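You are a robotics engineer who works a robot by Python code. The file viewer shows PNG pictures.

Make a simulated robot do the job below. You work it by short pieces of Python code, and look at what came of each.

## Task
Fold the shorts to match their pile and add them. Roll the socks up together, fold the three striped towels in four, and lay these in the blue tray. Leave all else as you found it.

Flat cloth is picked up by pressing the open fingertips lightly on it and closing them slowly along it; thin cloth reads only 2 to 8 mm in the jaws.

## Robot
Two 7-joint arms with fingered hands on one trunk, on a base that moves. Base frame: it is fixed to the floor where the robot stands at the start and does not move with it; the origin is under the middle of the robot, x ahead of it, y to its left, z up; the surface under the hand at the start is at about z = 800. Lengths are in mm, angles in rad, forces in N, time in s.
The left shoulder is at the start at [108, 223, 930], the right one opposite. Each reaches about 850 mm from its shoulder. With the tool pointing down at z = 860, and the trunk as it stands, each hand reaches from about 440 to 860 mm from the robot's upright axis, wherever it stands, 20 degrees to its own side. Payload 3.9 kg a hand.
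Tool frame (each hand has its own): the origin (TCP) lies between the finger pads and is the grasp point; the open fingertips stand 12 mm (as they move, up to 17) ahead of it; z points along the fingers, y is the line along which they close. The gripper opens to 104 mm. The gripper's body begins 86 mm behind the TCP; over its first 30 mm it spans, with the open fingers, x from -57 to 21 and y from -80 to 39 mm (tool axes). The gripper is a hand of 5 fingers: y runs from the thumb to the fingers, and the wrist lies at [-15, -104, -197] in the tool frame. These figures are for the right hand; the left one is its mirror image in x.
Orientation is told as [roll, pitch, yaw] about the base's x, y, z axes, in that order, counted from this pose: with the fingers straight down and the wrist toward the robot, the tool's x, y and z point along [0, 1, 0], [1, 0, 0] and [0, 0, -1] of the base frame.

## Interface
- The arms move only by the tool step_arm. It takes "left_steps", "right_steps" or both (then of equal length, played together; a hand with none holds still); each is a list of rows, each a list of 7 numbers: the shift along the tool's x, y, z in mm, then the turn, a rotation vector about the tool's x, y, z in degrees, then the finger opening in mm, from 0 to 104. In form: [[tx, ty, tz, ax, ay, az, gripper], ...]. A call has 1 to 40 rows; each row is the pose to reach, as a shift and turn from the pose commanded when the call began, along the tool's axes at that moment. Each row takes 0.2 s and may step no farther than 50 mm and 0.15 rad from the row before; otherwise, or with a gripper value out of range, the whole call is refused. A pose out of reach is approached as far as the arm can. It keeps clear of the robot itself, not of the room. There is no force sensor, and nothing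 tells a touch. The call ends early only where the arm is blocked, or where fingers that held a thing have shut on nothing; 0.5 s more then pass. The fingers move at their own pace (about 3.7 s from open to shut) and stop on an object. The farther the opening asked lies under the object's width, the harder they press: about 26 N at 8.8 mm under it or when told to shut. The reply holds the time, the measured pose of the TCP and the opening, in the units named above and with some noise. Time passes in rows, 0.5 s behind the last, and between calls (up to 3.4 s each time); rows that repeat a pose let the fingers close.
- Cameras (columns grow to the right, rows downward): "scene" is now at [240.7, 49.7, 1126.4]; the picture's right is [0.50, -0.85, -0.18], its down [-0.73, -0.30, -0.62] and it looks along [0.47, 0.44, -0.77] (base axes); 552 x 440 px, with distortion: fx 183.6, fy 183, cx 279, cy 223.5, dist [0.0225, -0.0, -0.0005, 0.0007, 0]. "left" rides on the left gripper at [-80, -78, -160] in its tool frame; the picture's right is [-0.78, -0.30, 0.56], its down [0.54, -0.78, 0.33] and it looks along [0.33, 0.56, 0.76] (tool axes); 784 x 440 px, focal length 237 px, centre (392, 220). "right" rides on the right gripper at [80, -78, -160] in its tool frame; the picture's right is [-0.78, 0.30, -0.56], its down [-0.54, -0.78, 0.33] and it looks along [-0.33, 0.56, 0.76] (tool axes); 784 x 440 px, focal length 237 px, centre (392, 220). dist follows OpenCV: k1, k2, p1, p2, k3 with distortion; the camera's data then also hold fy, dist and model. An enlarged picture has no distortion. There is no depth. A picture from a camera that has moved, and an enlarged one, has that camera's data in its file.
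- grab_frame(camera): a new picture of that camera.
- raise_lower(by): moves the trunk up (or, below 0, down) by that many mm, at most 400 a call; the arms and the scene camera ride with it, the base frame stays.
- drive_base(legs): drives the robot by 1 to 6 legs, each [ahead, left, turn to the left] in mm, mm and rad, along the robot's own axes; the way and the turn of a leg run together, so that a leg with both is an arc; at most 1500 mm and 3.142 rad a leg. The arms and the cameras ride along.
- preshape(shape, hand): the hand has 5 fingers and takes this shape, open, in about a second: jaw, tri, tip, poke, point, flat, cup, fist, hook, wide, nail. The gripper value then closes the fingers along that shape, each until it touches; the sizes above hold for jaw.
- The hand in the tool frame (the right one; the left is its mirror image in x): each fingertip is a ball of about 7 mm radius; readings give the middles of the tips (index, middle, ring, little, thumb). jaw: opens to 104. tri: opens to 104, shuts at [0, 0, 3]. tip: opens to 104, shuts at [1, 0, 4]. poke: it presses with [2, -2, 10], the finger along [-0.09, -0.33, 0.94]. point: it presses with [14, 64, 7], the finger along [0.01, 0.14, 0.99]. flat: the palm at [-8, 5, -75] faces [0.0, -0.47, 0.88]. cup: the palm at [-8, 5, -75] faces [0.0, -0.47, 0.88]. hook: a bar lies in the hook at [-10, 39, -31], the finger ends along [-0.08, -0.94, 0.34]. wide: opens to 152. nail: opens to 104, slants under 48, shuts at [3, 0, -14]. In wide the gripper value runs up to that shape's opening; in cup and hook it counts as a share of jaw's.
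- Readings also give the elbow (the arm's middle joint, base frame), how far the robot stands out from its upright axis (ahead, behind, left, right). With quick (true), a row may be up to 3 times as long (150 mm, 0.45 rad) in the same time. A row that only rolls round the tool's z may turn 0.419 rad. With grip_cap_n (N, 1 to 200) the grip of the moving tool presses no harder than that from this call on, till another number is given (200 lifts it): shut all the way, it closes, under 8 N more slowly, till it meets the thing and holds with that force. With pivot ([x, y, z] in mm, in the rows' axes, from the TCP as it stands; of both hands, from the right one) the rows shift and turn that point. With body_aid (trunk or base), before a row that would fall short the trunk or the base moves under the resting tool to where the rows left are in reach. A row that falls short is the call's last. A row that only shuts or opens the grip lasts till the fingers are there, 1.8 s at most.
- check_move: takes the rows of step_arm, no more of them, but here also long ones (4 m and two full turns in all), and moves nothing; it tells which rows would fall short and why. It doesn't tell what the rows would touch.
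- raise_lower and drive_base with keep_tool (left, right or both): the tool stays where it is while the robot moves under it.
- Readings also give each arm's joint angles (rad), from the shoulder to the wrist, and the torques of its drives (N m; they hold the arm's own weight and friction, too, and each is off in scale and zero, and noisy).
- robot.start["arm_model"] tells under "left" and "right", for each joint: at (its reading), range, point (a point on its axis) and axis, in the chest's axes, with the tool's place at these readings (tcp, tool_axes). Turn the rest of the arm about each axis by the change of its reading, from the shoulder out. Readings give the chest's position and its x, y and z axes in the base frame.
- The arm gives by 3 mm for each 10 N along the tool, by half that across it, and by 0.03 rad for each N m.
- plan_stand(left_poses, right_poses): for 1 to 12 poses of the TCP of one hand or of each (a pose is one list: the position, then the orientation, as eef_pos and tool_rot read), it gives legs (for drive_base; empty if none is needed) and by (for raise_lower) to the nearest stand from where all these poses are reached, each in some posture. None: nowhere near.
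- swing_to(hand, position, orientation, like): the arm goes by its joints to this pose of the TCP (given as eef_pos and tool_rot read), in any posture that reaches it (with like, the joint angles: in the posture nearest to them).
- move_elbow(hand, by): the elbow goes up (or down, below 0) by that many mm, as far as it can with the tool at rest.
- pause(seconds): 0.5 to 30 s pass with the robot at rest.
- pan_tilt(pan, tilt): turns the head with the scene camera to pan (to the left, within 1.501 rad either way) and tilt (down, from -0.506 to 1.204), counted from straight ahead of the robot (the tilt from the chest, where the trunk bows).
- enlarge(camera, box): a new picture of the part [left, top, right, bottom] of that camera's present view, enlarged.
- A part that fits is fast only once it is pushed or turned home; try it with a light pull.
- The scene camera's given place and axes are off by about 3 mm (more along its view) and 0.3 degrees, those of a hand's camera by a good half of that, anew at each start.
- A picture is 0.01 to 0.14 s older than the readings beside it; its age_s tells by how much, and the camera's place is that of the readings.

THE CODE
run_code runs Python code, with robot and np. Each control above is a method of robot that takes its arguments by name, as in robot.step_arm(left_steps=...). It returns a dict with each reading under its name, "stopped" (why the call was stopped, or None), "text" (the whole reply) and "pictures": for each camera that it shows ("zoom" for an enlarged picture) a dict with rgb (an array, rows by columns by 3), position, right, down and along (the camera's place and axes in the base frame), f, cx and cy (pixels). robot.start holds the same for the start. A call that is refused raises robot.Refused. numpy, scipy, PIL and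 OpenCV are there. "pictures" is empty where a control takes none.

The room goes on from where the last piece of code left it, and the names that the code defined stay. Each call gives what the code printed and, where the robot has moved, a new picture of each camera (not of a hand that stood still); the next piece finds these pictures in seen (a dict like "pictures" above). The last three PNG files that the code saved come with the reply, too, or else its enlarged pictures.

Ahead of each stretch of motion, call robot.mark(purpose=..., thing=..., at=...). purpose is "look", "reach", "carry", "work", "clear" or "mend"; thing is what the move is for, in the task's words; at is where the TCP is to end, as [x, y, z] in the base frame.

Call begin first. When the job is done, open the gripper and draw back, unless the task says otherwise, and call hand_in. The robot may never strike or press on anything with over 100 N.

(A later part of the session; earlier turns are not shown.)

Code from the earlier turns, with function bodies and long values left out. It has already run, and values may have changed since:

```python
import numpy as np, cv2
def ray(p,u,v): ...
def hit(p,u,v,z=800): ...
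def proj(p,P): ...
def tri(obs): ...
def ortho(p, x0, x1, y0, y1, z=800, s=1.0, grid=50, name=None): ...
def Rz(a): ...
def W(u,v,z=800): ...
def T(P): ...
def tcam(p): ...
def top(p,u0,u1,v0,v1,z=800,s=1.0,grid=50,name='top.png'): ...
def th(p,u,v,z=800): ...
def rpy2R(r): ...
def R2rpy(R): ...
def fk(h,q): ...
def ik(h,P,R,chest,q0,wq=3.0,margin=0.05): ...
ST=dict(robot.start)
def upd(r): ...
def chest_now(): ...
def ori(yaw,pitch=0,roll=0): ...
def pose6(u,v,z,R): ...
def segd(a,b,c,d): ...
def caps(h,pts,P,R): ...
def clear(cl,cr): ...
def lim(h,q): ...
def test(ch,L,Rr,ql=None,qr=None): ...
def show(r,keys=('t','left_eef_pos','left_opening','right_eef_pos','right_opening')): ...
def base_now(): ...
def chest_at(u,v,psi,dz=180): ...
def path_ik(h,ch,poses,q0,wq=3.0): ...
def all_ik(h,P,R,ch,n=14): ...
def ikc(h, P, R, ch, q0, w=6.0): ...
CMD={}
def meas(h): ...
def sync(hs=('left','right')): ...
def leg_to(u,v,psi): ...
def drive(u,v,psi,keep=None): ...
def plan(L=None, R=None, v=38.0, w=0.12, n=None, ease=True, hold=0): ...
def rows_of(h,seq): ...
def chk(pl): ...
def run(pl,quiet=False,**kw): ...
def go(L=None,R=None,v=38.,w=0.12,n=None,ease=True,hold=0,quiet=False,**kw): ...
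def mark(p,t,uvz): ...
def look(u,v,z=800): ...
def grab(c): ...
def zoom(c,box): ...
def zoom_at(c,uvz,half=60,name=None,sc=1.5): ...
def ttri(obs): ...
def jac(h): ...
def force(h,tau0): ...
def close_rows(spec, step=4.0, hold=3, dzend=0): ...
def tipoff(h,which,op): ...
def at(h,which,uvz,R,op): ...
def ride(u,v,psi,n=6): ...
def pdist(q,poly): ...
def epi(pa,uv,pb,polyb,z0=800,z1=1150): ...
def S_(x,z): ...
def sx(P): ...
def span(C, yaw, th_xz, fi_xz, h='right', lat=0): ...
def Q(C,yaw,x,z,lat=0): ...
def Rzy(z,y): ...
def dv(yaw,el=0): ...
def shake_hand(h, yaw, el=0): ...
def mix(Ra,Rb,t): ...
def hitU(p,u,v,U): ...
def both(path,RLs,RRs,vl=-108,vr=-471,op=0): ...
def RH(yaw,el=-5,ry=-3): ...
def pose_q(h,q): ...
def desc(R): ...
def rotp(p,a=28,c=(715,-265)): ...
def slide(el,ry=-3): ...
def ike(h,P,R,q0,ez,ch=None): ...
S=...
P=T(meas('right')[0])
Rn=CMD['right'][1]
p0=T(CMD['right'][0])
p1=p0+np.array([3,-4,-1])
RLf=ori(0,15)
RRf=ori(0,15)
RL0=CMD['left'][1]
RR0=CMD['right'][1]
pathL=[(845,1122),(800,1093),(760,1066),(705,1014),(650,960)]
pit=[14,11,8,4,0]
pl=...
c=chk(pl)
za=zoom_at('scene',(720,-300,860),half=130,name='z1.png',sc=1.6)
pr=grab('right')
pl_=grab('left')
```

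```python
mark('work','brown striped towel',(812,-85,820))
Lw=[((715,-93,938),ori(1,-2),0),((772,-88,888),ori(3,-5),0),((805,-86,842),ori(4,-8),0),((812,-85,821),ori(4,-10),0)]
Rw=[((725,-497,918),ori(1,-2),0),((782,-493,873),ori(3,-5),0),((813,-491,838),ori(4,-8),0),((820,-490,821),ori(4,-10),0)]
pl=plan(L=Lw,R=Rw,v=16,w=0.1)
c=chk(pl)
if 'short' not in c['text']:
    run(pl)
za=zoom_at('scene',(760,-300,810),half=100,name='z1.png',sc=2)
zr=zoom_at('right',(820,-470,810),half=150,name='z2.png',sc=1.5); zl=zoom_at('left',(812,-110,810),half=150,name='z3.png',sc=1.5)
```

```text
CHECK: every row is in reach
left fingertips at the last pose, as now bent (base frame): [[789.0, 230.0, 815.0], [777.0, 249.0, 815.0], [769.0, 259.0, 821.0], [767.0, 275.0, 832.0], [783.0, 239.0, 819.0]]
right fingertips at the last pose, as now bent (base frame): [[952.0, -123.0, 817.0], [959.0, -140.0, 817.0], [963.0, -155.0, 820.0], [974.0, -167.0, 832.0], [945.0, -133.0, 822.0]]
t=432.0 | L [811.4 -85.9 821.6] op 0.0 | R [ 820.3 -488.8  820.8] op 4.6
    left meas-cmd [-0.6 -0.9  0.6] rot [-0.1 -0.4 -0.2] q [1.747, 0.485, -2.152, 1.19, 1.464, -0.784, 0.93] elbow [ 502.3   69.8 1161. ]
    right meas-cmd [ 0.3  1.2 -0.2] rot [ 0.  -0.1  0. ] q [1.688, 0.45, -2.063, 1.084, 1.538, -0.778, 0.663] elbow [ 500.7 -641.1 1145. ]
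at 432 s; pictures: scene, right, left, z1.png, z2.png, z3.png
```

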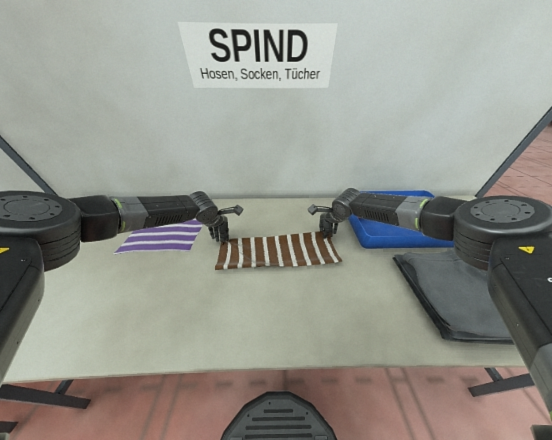

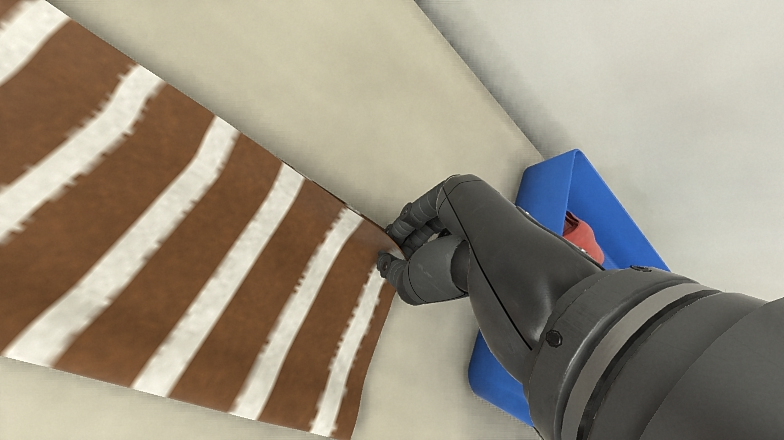

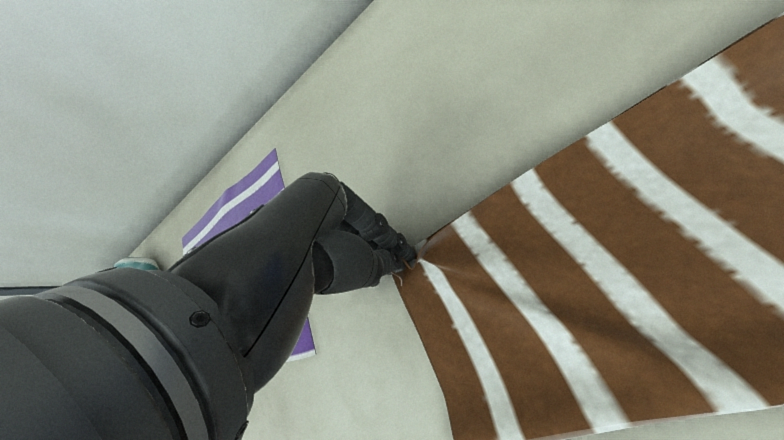

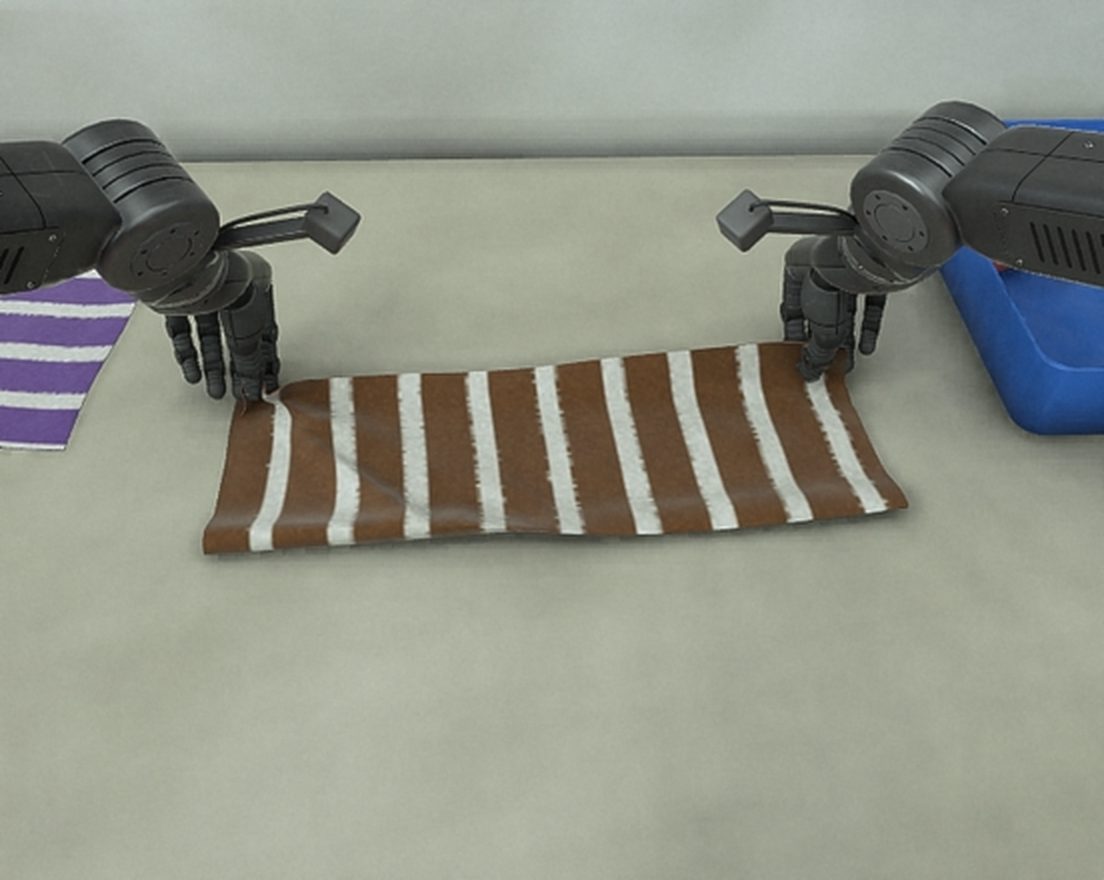

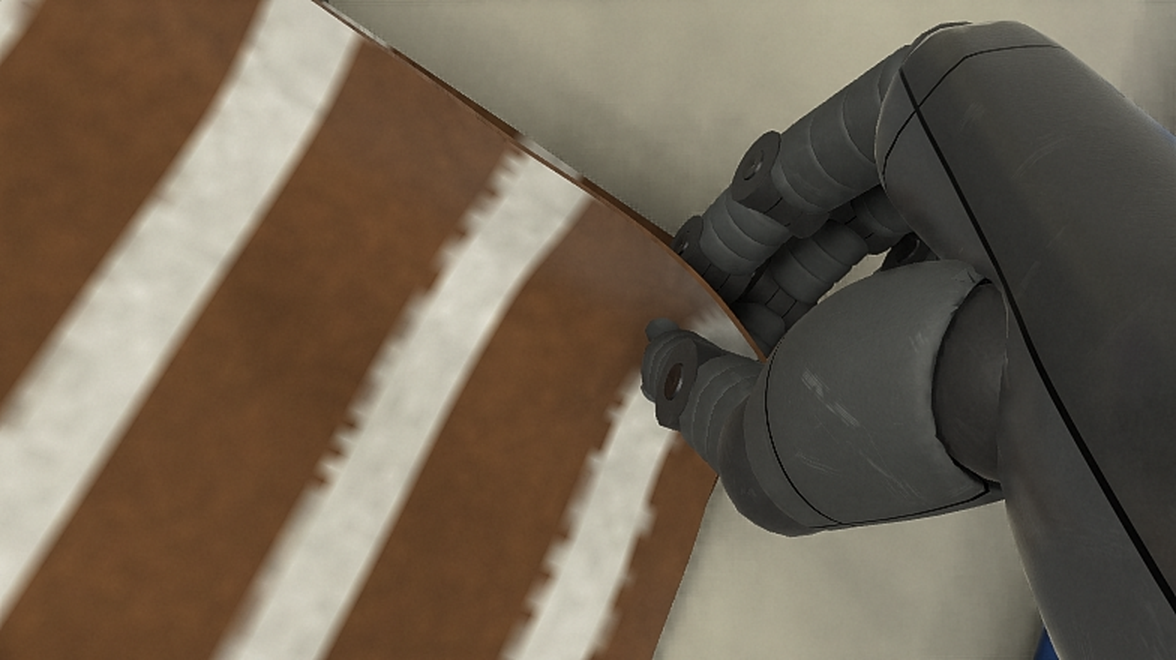

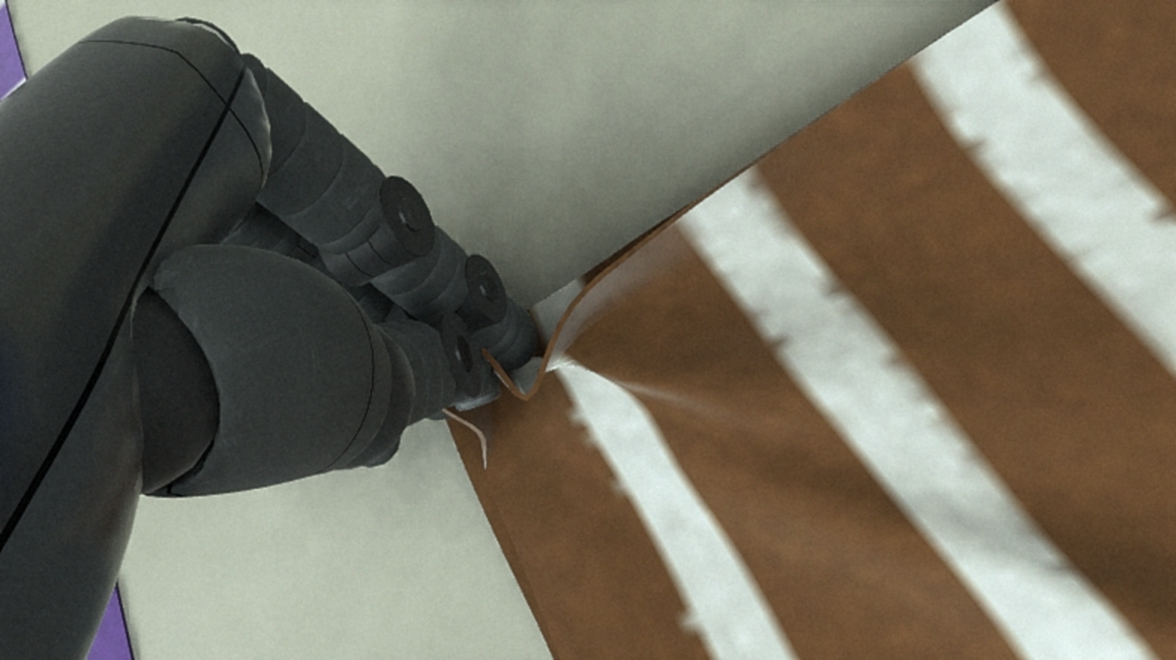

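```python
mark('clear','brown striped towel',(800,-130,900))
Lw=[((822,-85,821),ori(4,-10),22),((835,-84,835),ori(4,-10),34),((825,-105,885),ori(-10,-5),50),((775,-250,900),ori(-75,1.2),72)]
Rw=[((830,-489,821),ori(4,-10),22),((848,-488,835),ori(4,-10),34),((835,-505,900),ori(4,-2),40),((700,-590,990),ori(15,10),45)]
pl=plan(L=Lw[:2],R=Rw[:2],v=5,ease=False)
run(pl,quiet=True)
mark('reach','brown striped towel',(766,-297,810))
pl=plan(L=Lw[2:],R=Rw[2:],v=26,w=0.125)
c=chk(pl)
if 'short' not in c['text']: run(pl)
za=zoom_at('scene',(760,-300,810),half=100,name='z1.png',sc=2)
top(za,640,900,-560,-30,z=806,s=2,grid=50,name='top.png')
```

```text
CHECK: every row is in reach
left fingertips at the last pose, as now bent (base frame): [[822.0, 47.0, 898.0], [835.0, 57.0, 897.0], [848.0, 67.0, 901.0], [861.0, 75.0, 913.0], [796.0, 89.0, 897.0]]
right fingertips at the last pose, as now bent (base frame): [[890.0, -252.0, 990.0], [900.0, -266.0, 990.0], [910.0, -278.0, 995.0], [919.0, -290.0, 1007.0], [855.0, -287.0, 983.0]]
t=438.1 | L [ 775.3 -250.6  900.3] op 69.9 | R [ 701.  -590.7  989.9] op 44.5
    left meas-cmd [ 0.3 -0.6  0.3] rot [0.1 0.1 0. ] q [1.593, 0.387, -1.628, 1.072, 2.018, -0.963, -0.773] elbow [ 515.7   37.1 1123. ]
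    right meas-cmd [ 1.  -0.7 -0.1] rot [-0.   0.  -0.2] q [2.142, 1.19, -2.087, 1.927, 1.274, -0.742, 0.63] elbow [ 322.2 -810.2 1196. ]
at 438 s; pictures: scene, right, left, z1.png, top.png
```

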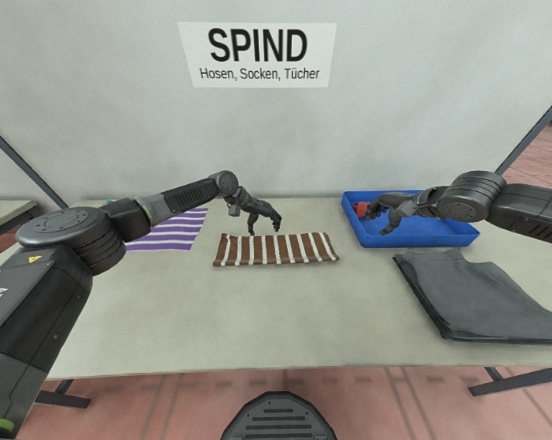

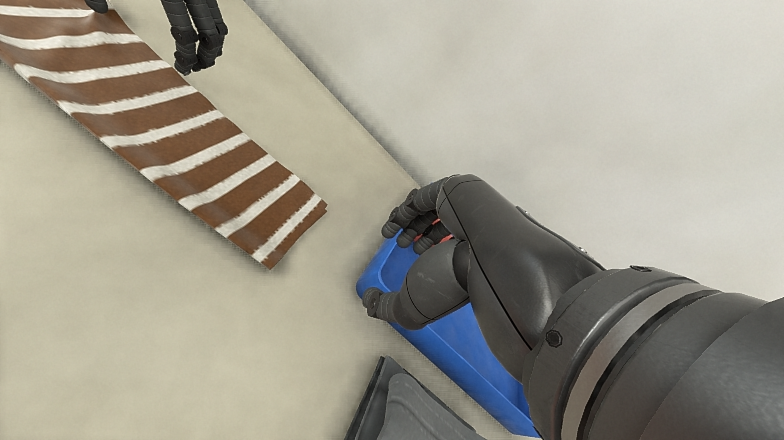

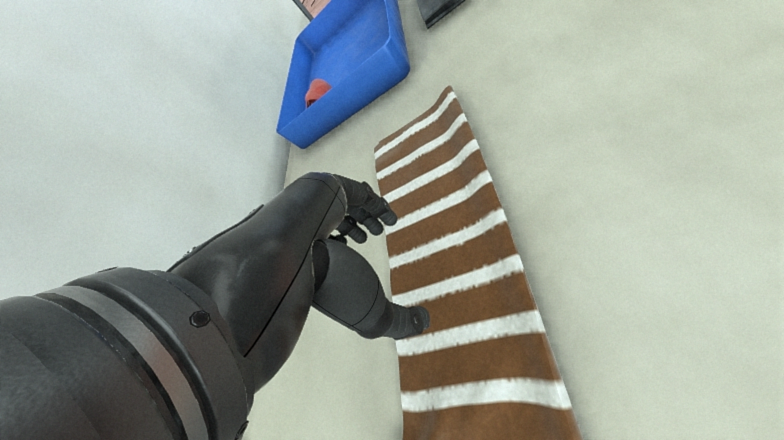

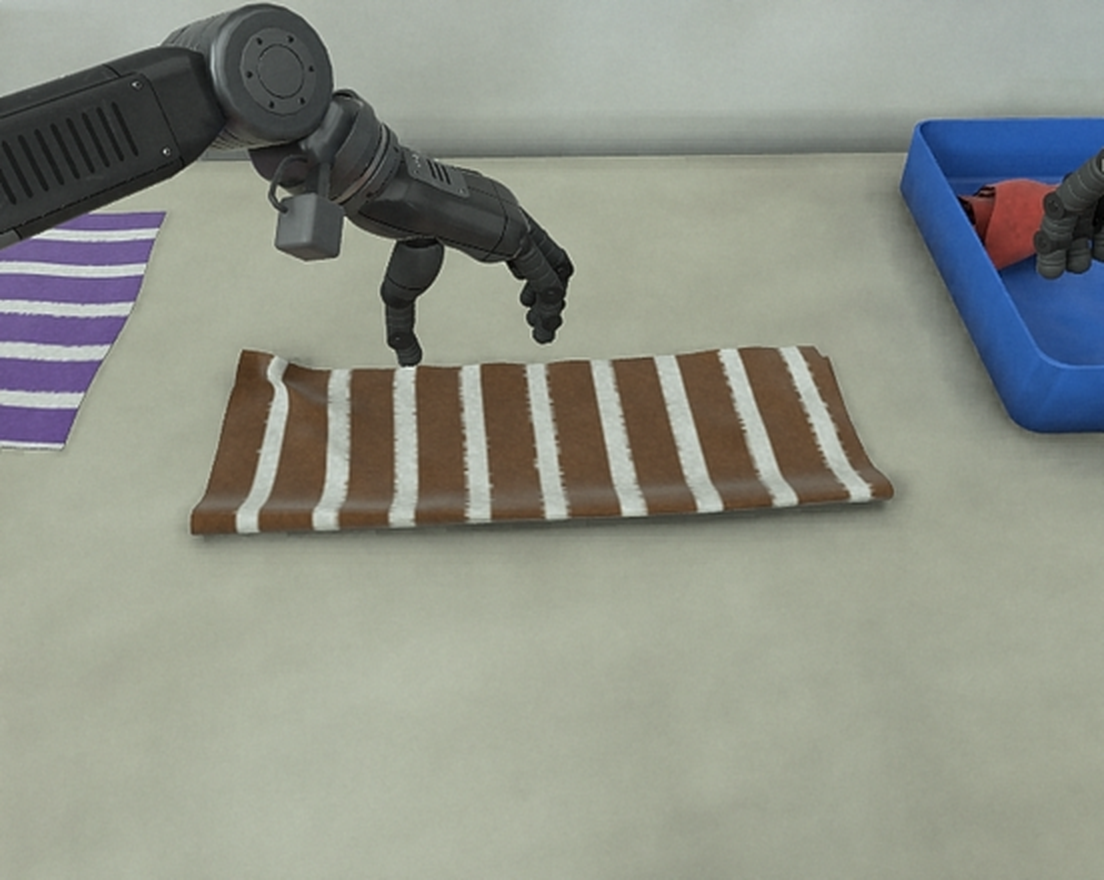

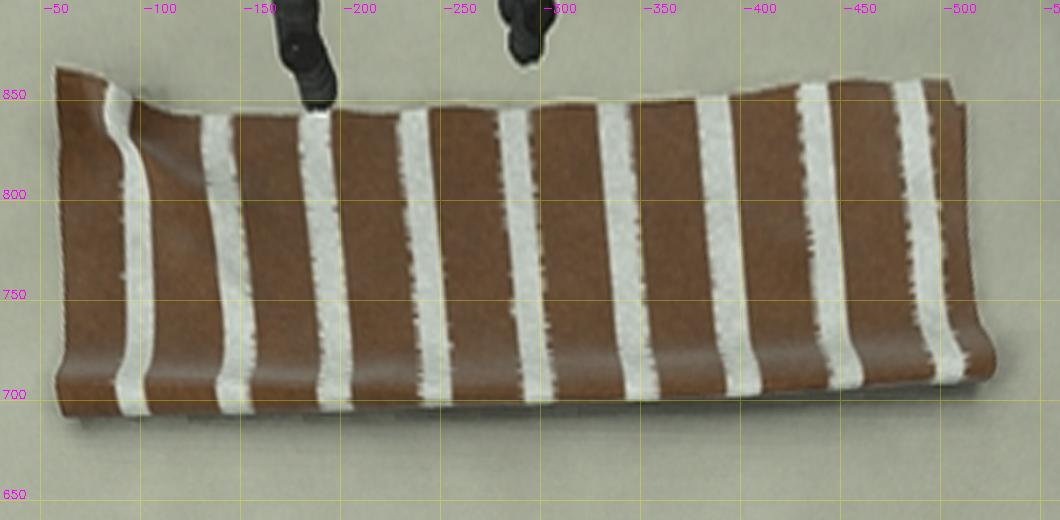

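```python
zs=zoom_at('scene',(825,-85,810),half=22,name='z1.png',sc=1.6)
pr=grab('right'); print(proj(pr,W(830,-80,810)))
```

```text
[[89.5 -1. ]]
at 438 s; pictures: z1.png
```

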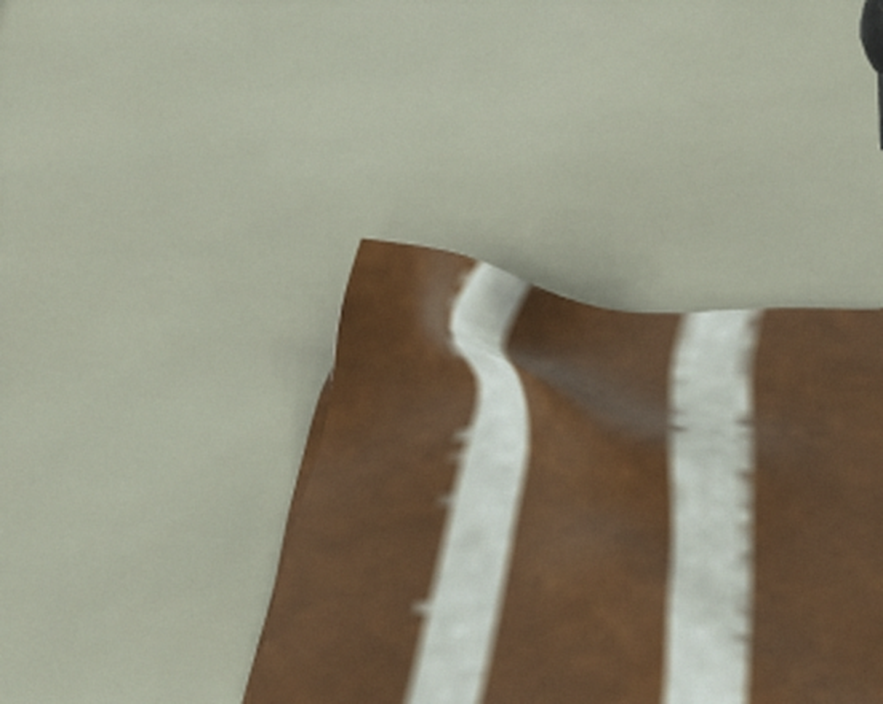

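```python
RP=ori(-87,1.2); PP=(766,-288,810)
tau0=np.array(ST['left_joint torques'])
pl=plan(L=[((767,-285,850),RP,74),((766,-288,822),RP,74),(PP,RP,74)],v=14,w=0.1)
c=chk(pl)
if 'short' not in c['text']:
    run(pl); print(force('left',tau0))
    run(close_rows({'left':(PP,PP,RP)},step=4.5,hold=3))
zs=zoom_at('scene',(766,-288,810),half=70,name='z1.png',sc=2)
zl=zoom_at('left',(766,-288,815),half=150,name='z2.png',sc=1.5)
```

```text
CHECK: every row is in reach
left fingertips at the last pose, as now bent (base frame): [[831.0, -11.0, 807.0], [847.0, -3.0, 807.0], [862.0, 4.0, 811.0], [874.0, 11.0, 823.0], [799.0, 70.0, 806.0]]
t=440.5 | L [ 766.2 -289.2  813. ] op 71.8 | R [ 700.4 -590.7  990.2] op 44.5
    left meas-cmd [ 0.2 -1.2  3. ] rot [ 0.1  0.  -0.1] q [1.421, 0.204, -1.581, 0.805, 2.058, -1.016, -1.126] elbow [ 522.2  -22.1 1068. ]
[0.5 0.6 4. ]
t=447.3 | L [ 766.  -288.5  812.6] op 10.7 | R [ 700.5 -590.4  990. ] op 44.5
    left meas-cmd [-0.  -0.5  2.6] rot [-0.2  0.  -0.1] q [1.417, 0.206, -1.58, 0.805, 2.059, -1.016, -1.129] elbow [ 521.7  -20.8 1067. ]
at 447 s; pictures: scene, left, z1.png, z2.png
```

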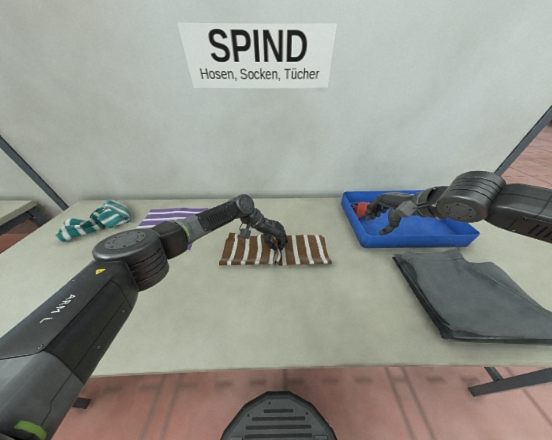

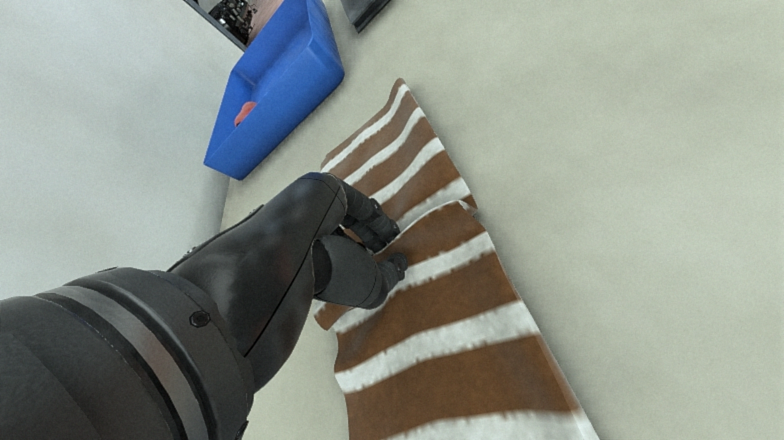

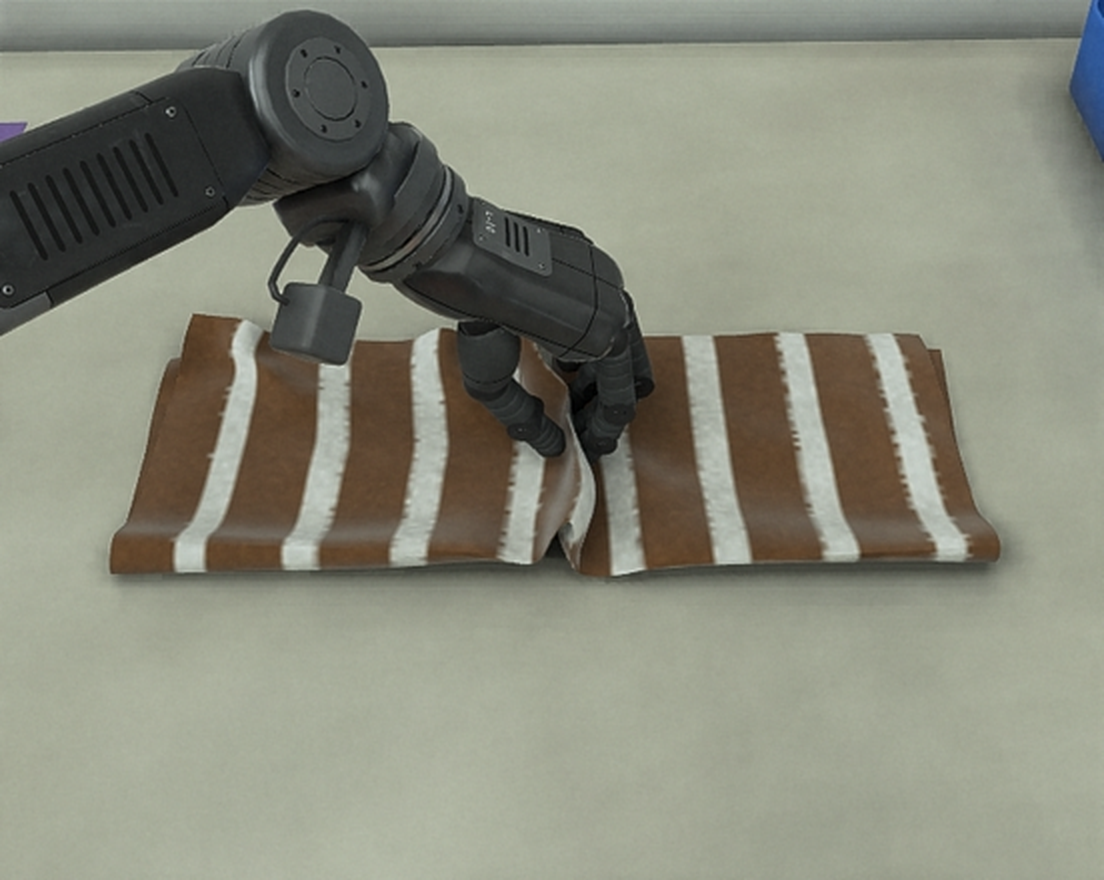

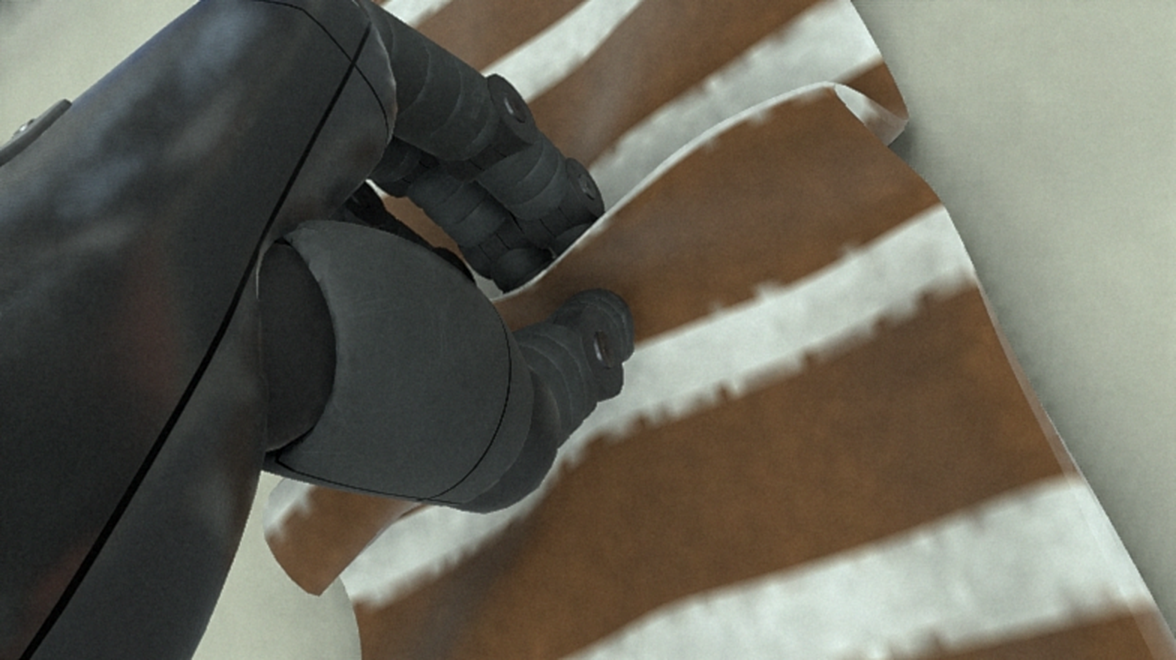

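```python
mark('carry','brown striped towel',(760,-290,1125))
pl=plan(L=[((766,-288,880),RP,0),((760,-285,1020),ori(-80,6),0),((750,-280,1125),ori(-68,10),0)],v=26,w=0.1)
c=chk(pl)
if 'short' not in c['text']: run(pl)
zs=zoom_at('scene',(750,-280,1020),half=70,name='z1.png',sc=2)
for b in ((205,-930,-22),(215,-900,-15),(200,-950,-30)):
    q=np.array(ST['left_joint angles']); out=[]
    for P,R in (((858,-1100,1050),ori(-90,5)),((858,-950,940),ori(-90,15)),((858,-840,830),ori(-90,30)),((858,-780,870),ori(-90,35))):
        q,e,pts=ikc('left',W(*P),R,chest_at(*b),q); out.append((round(e,1),round(q[3],2),int(T(pts[3])[2])))
    print(b,out)
```

```text
CHECK: every row is in reach
left fingertips at the last pose, as now bent (base frame): [[807.0, 18.0, 1124.0], [817.0, 30.0, 1125.0], [826.0, 44.0, 1126.0], [837.0, 56.0, 1139.0], [799.0, 32.0, 1126.0]]
t=450.9 | L [ 750.4 -280.6 1125. ] op 7.3 | R [ 701.1 -590.7  989.8] op 44.5
    left meas-cmd [ 0.4 -0.6  0. ] rot [0.1 0.1 0.1] q [1.939, 0.443, -1.548, 1.223, 2.086, -1.04, -0.415] elbow [ 496.7   53.7 1229. ]
(205, -930, -22) [(0.2, np.float64(0.52), 1159), (0.0, np.float64(1.05), 1040), (0.1, np.float64(0.79), 966), (0.1, np.float64(0.72), 986)]
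(215, -900, -15) [(15.3, np.float64(0.16), 1185), (0.0, np.float64(0.89), 1049), (0.1, np.float64(0.69), 973), (0.1, np.float64(0.67), 988)]
(200, -950, -30) [(0.0, np.float64(0.89), 1140), (0.0, np.float64(1.21), 1035), (0.1, np.float64(0.91), 960), (0.1, np.float64(0.81), 981)]
at 452 s; pictures: scene, left, z1.png
```

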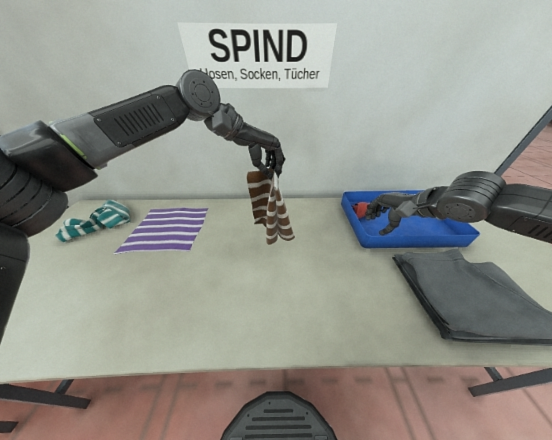

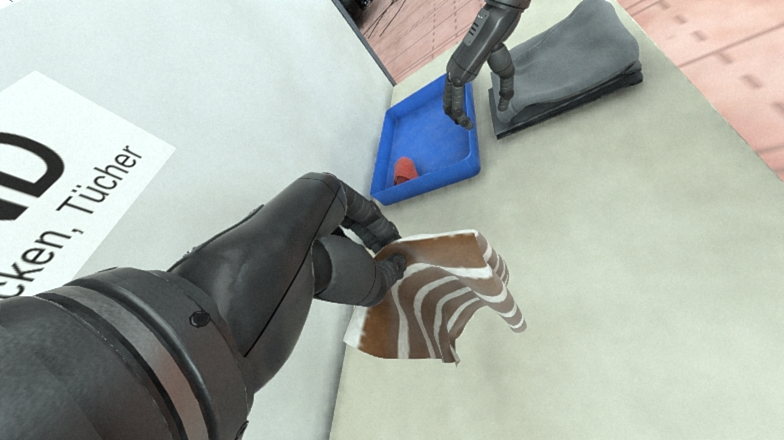

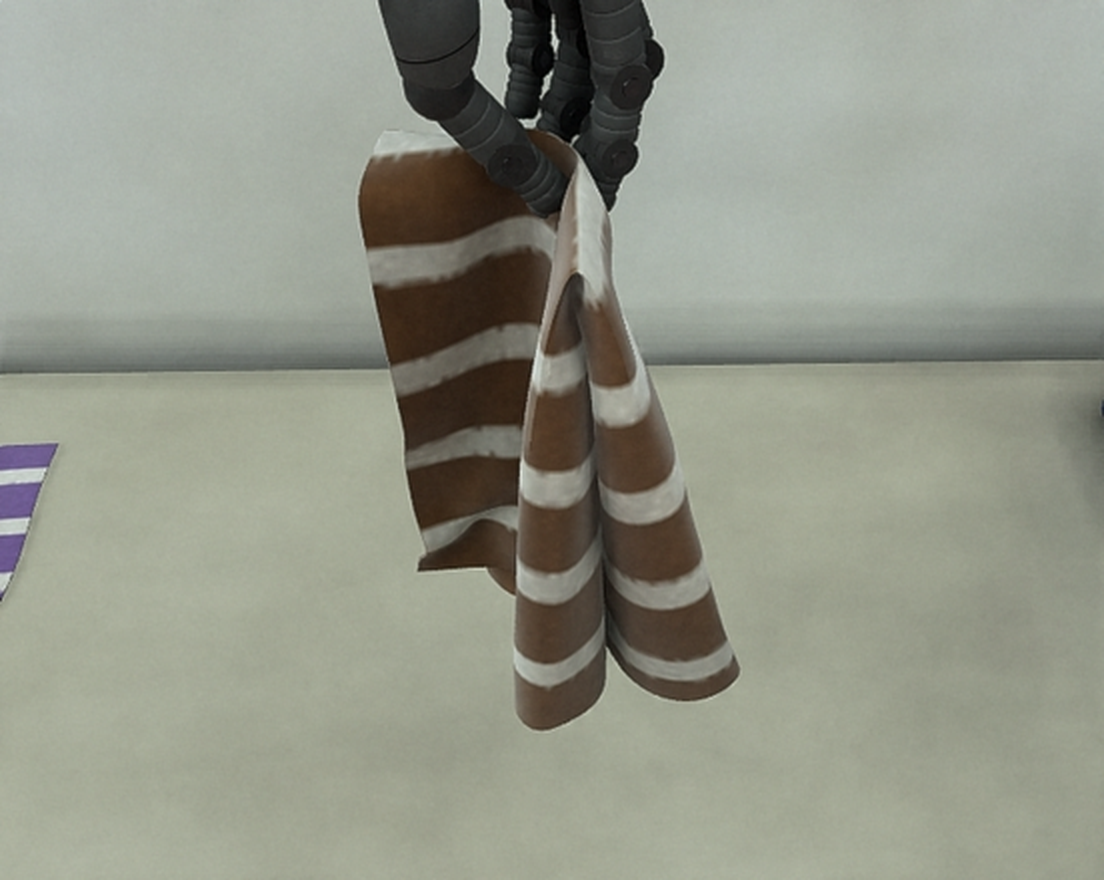

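```python
mark('carry','brown striped towel',(730,-1170,1125))
ride(200,-935,-25,5)
drive(200,-935,-25); look(880,-920,820); sync()
zs=zoom_at('scene',(930,-850,830),half=100,name='z1.png',sc=2)
top(zs,730,1140,-1100,-580,z=865,s=1.8,grid=50,name='top.png')
```

```text
[ 204.2 -447.4] [array([ 781.2, -502.6, 1125. ]), array([ 698.9, -805.6,  989.8])]
[ 220.3 -609.8] [array([ 788.1, -726.7, 1125. ]), array([  673.7, -1019. ,   989.8])]
[ 218.9 -772.9] [array([ 770.8, -950.1, 1125. ]), array([  625.7, -1228.5,   989.8])]
[ 200. -935.] [array([  729.7, -1170.4,  1125. ]), array([  555.5, -1431.6,   989.8])]
t=456.6 | L [  727.7 -1162.3  1125.7] op 7.1 | R [  553.5 -1423.4   991.2] op 44.5
base [ 201.9 -927.9  -25.3]
at 460 s; pictures: scene, right, left, z1.png, top.png
```

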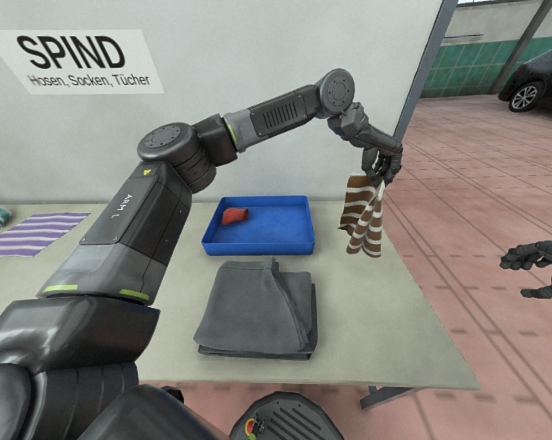

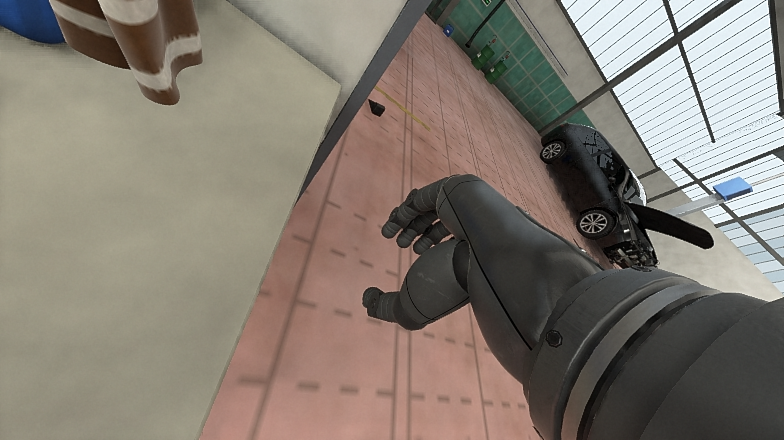

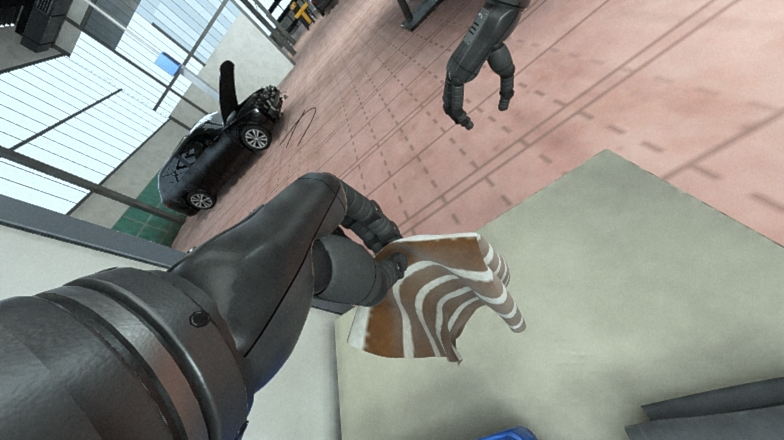

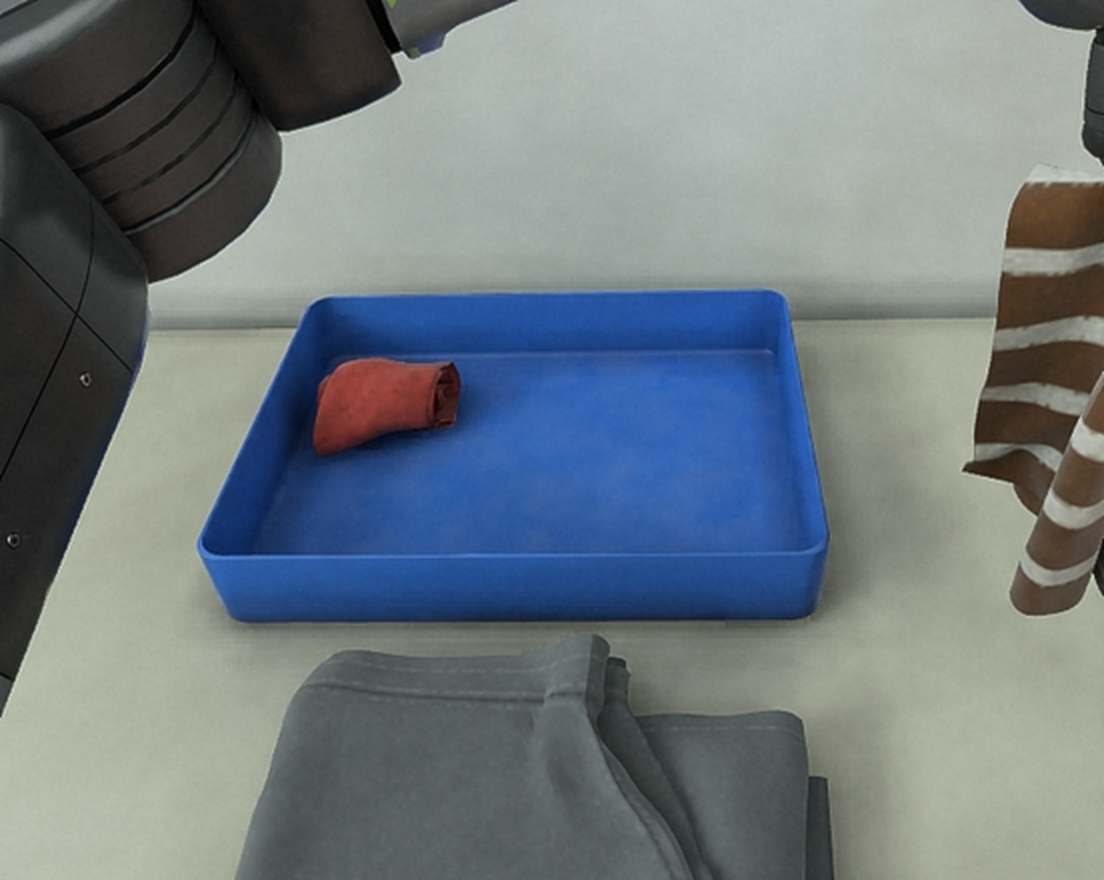

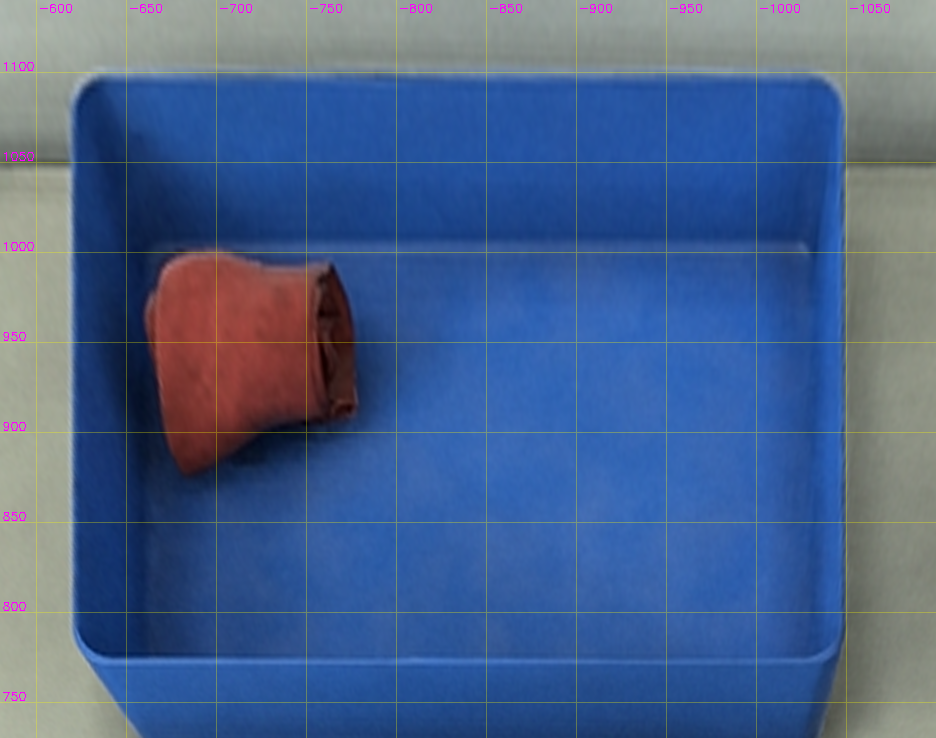

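```python
mark('carry','brown striped towel',(860,-832,824))
Lw=[((820,-1130,1078),ori(-91,10),0),((860,-1080,1040),ori(-90,10),0),((861,-1015,1028),ori(-90,12),0),((861,-968,1002),ori(-90,15),0),((861,-922,948),ori(-90,20),0),((861,-884,895),ori(-90,25),0),((861,-852,852),ori(-90,30),0),((861,-834,826),ori(-90,32),0)]
pl=plan(L=Lw,v=20,w=0.1)
c=chk(pl)
if 'short' not in c['text']: run(pl)
zs=zoom_at('scene',(870,-900,820),half=70,name='z1.png',sc=2)
zl=zoom_at('left',(860,-900,815),half=170,name='z2.png',sc=1.5)
```

```text
CHECK: every row is in reach
left fingertips at the last pose, as now bent (base frame): [[1118.0, -450.0, 829.0], [1131.0, -443.0, 830.0], [1144.0, -431.0, 829.0], [1157.0, -420.0, 840.0], [1116.0, -436.0, 826.0]]
t=468.0 | L [ 861.  -833.3  825.6] op 6.5 | R [  553.2 -1424.1   990.9] op 44.5
    left meas-cmd [-0.   0.7 -0.4] rot [-0.1  0.1 -0.1] q [0.955, 0.899, -0.908, 0.78, 2.466, -1.29, -1.702] elbow [ 584.9 -593.  1011. ]
at 468 s; pictures: scene, left, z1.png, z2.png
```

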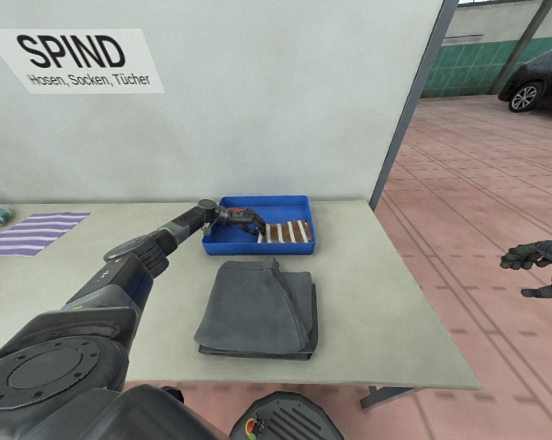

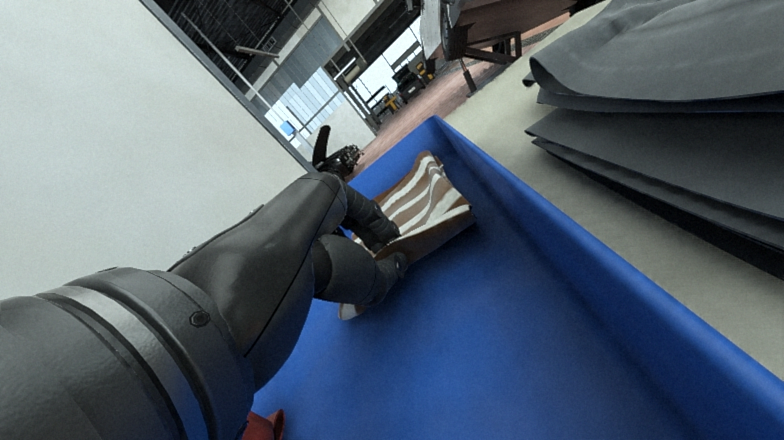

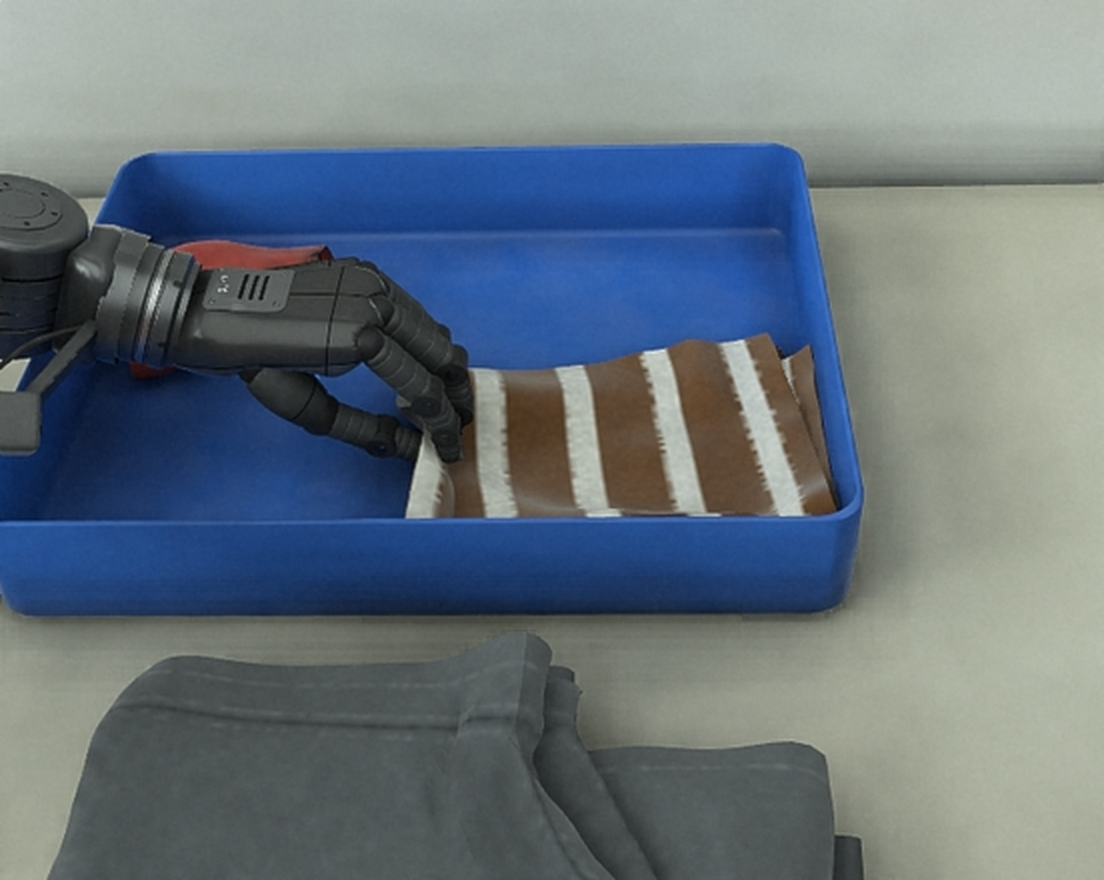

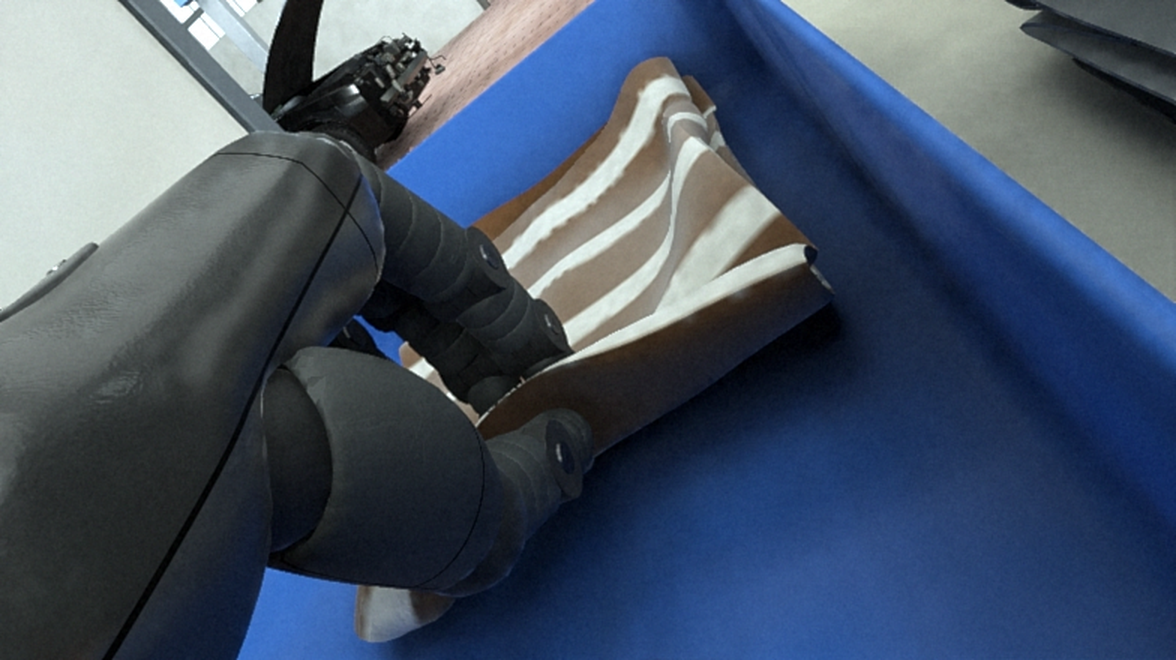

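```python
RO=ori(-90,32)
mark('clear','brown striped towel',(800,-760,1000))
t0=np.array(T(CMD['left'][0]))+T(RO@tipoff('left','thumb',6)); print(t0)
Lw=[at('left','thumb',t0+[0,5,-1],RO,0),at('left','thumb',t0+[0,8,-2],RO,25),at('left','thumb',t0+[0,14,-3],RO,50),at('left','thumb',t0+[0,48,-2],RO,55)]
run(plan(L=Lw[:1],v=6,ease=False),quiet=True)
pl=plan(L=Lw[1:],v=5.5,ease=False); c=chk(pl)
if 'short' not in c['text']: run(pl,quiet=True)
pl=plan(L=[((858,-795,885),ori(-88,26),55),((800,-770,990),ori(-60,12),55)],v=26); c=chk(pl)
if 'short' not in c['text']: run(pl)
zs=zoom_at('scene',(870,-900,820),half=55,name='z1.png',sc=2)
zl=zoom_at('left',(860,-920,810),half=130,name='z2.png',sc=1.6)
```

```text
[ 861.  -826.6  818.1]
CHECK: every row is in reach
left fingertips at the last pose, as now bent (base frame): [[1107.0, -426.0, 840.0], [1121.0, -418.0, 840.0], [1134.0, -406.0, 839.0], [1146.0, -395.0, 851.0], [1105.0, -410.0, 836.0]]
CHECK: every row is in reach
left fingertips at the last pose, as now bent (base frame): [[1059.0, -425.0, 993.0], [1069.0, -411.0, 993.0], [1080.0, -398.0, 997.0], [1088.0, -386.0, 1009.0], [1009.0, -379.0, 979.0]]
t=474.8 | L [ 799.4 -769.3  990.2] op 54.2 | R [  552.8 -1423.5   991.2] op 44.5
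    left meas-cmd [-0.6  0.7  0.2] rot [-0.1 -0.2  0.1] q [1.134, 1.508, -0.967, 1.763, 1.913, -0.88, -0.471] elbow [ 494.3 -462.7 1131. ]
at 475 s; pictures: scene, left, z1.png, z2.png
```

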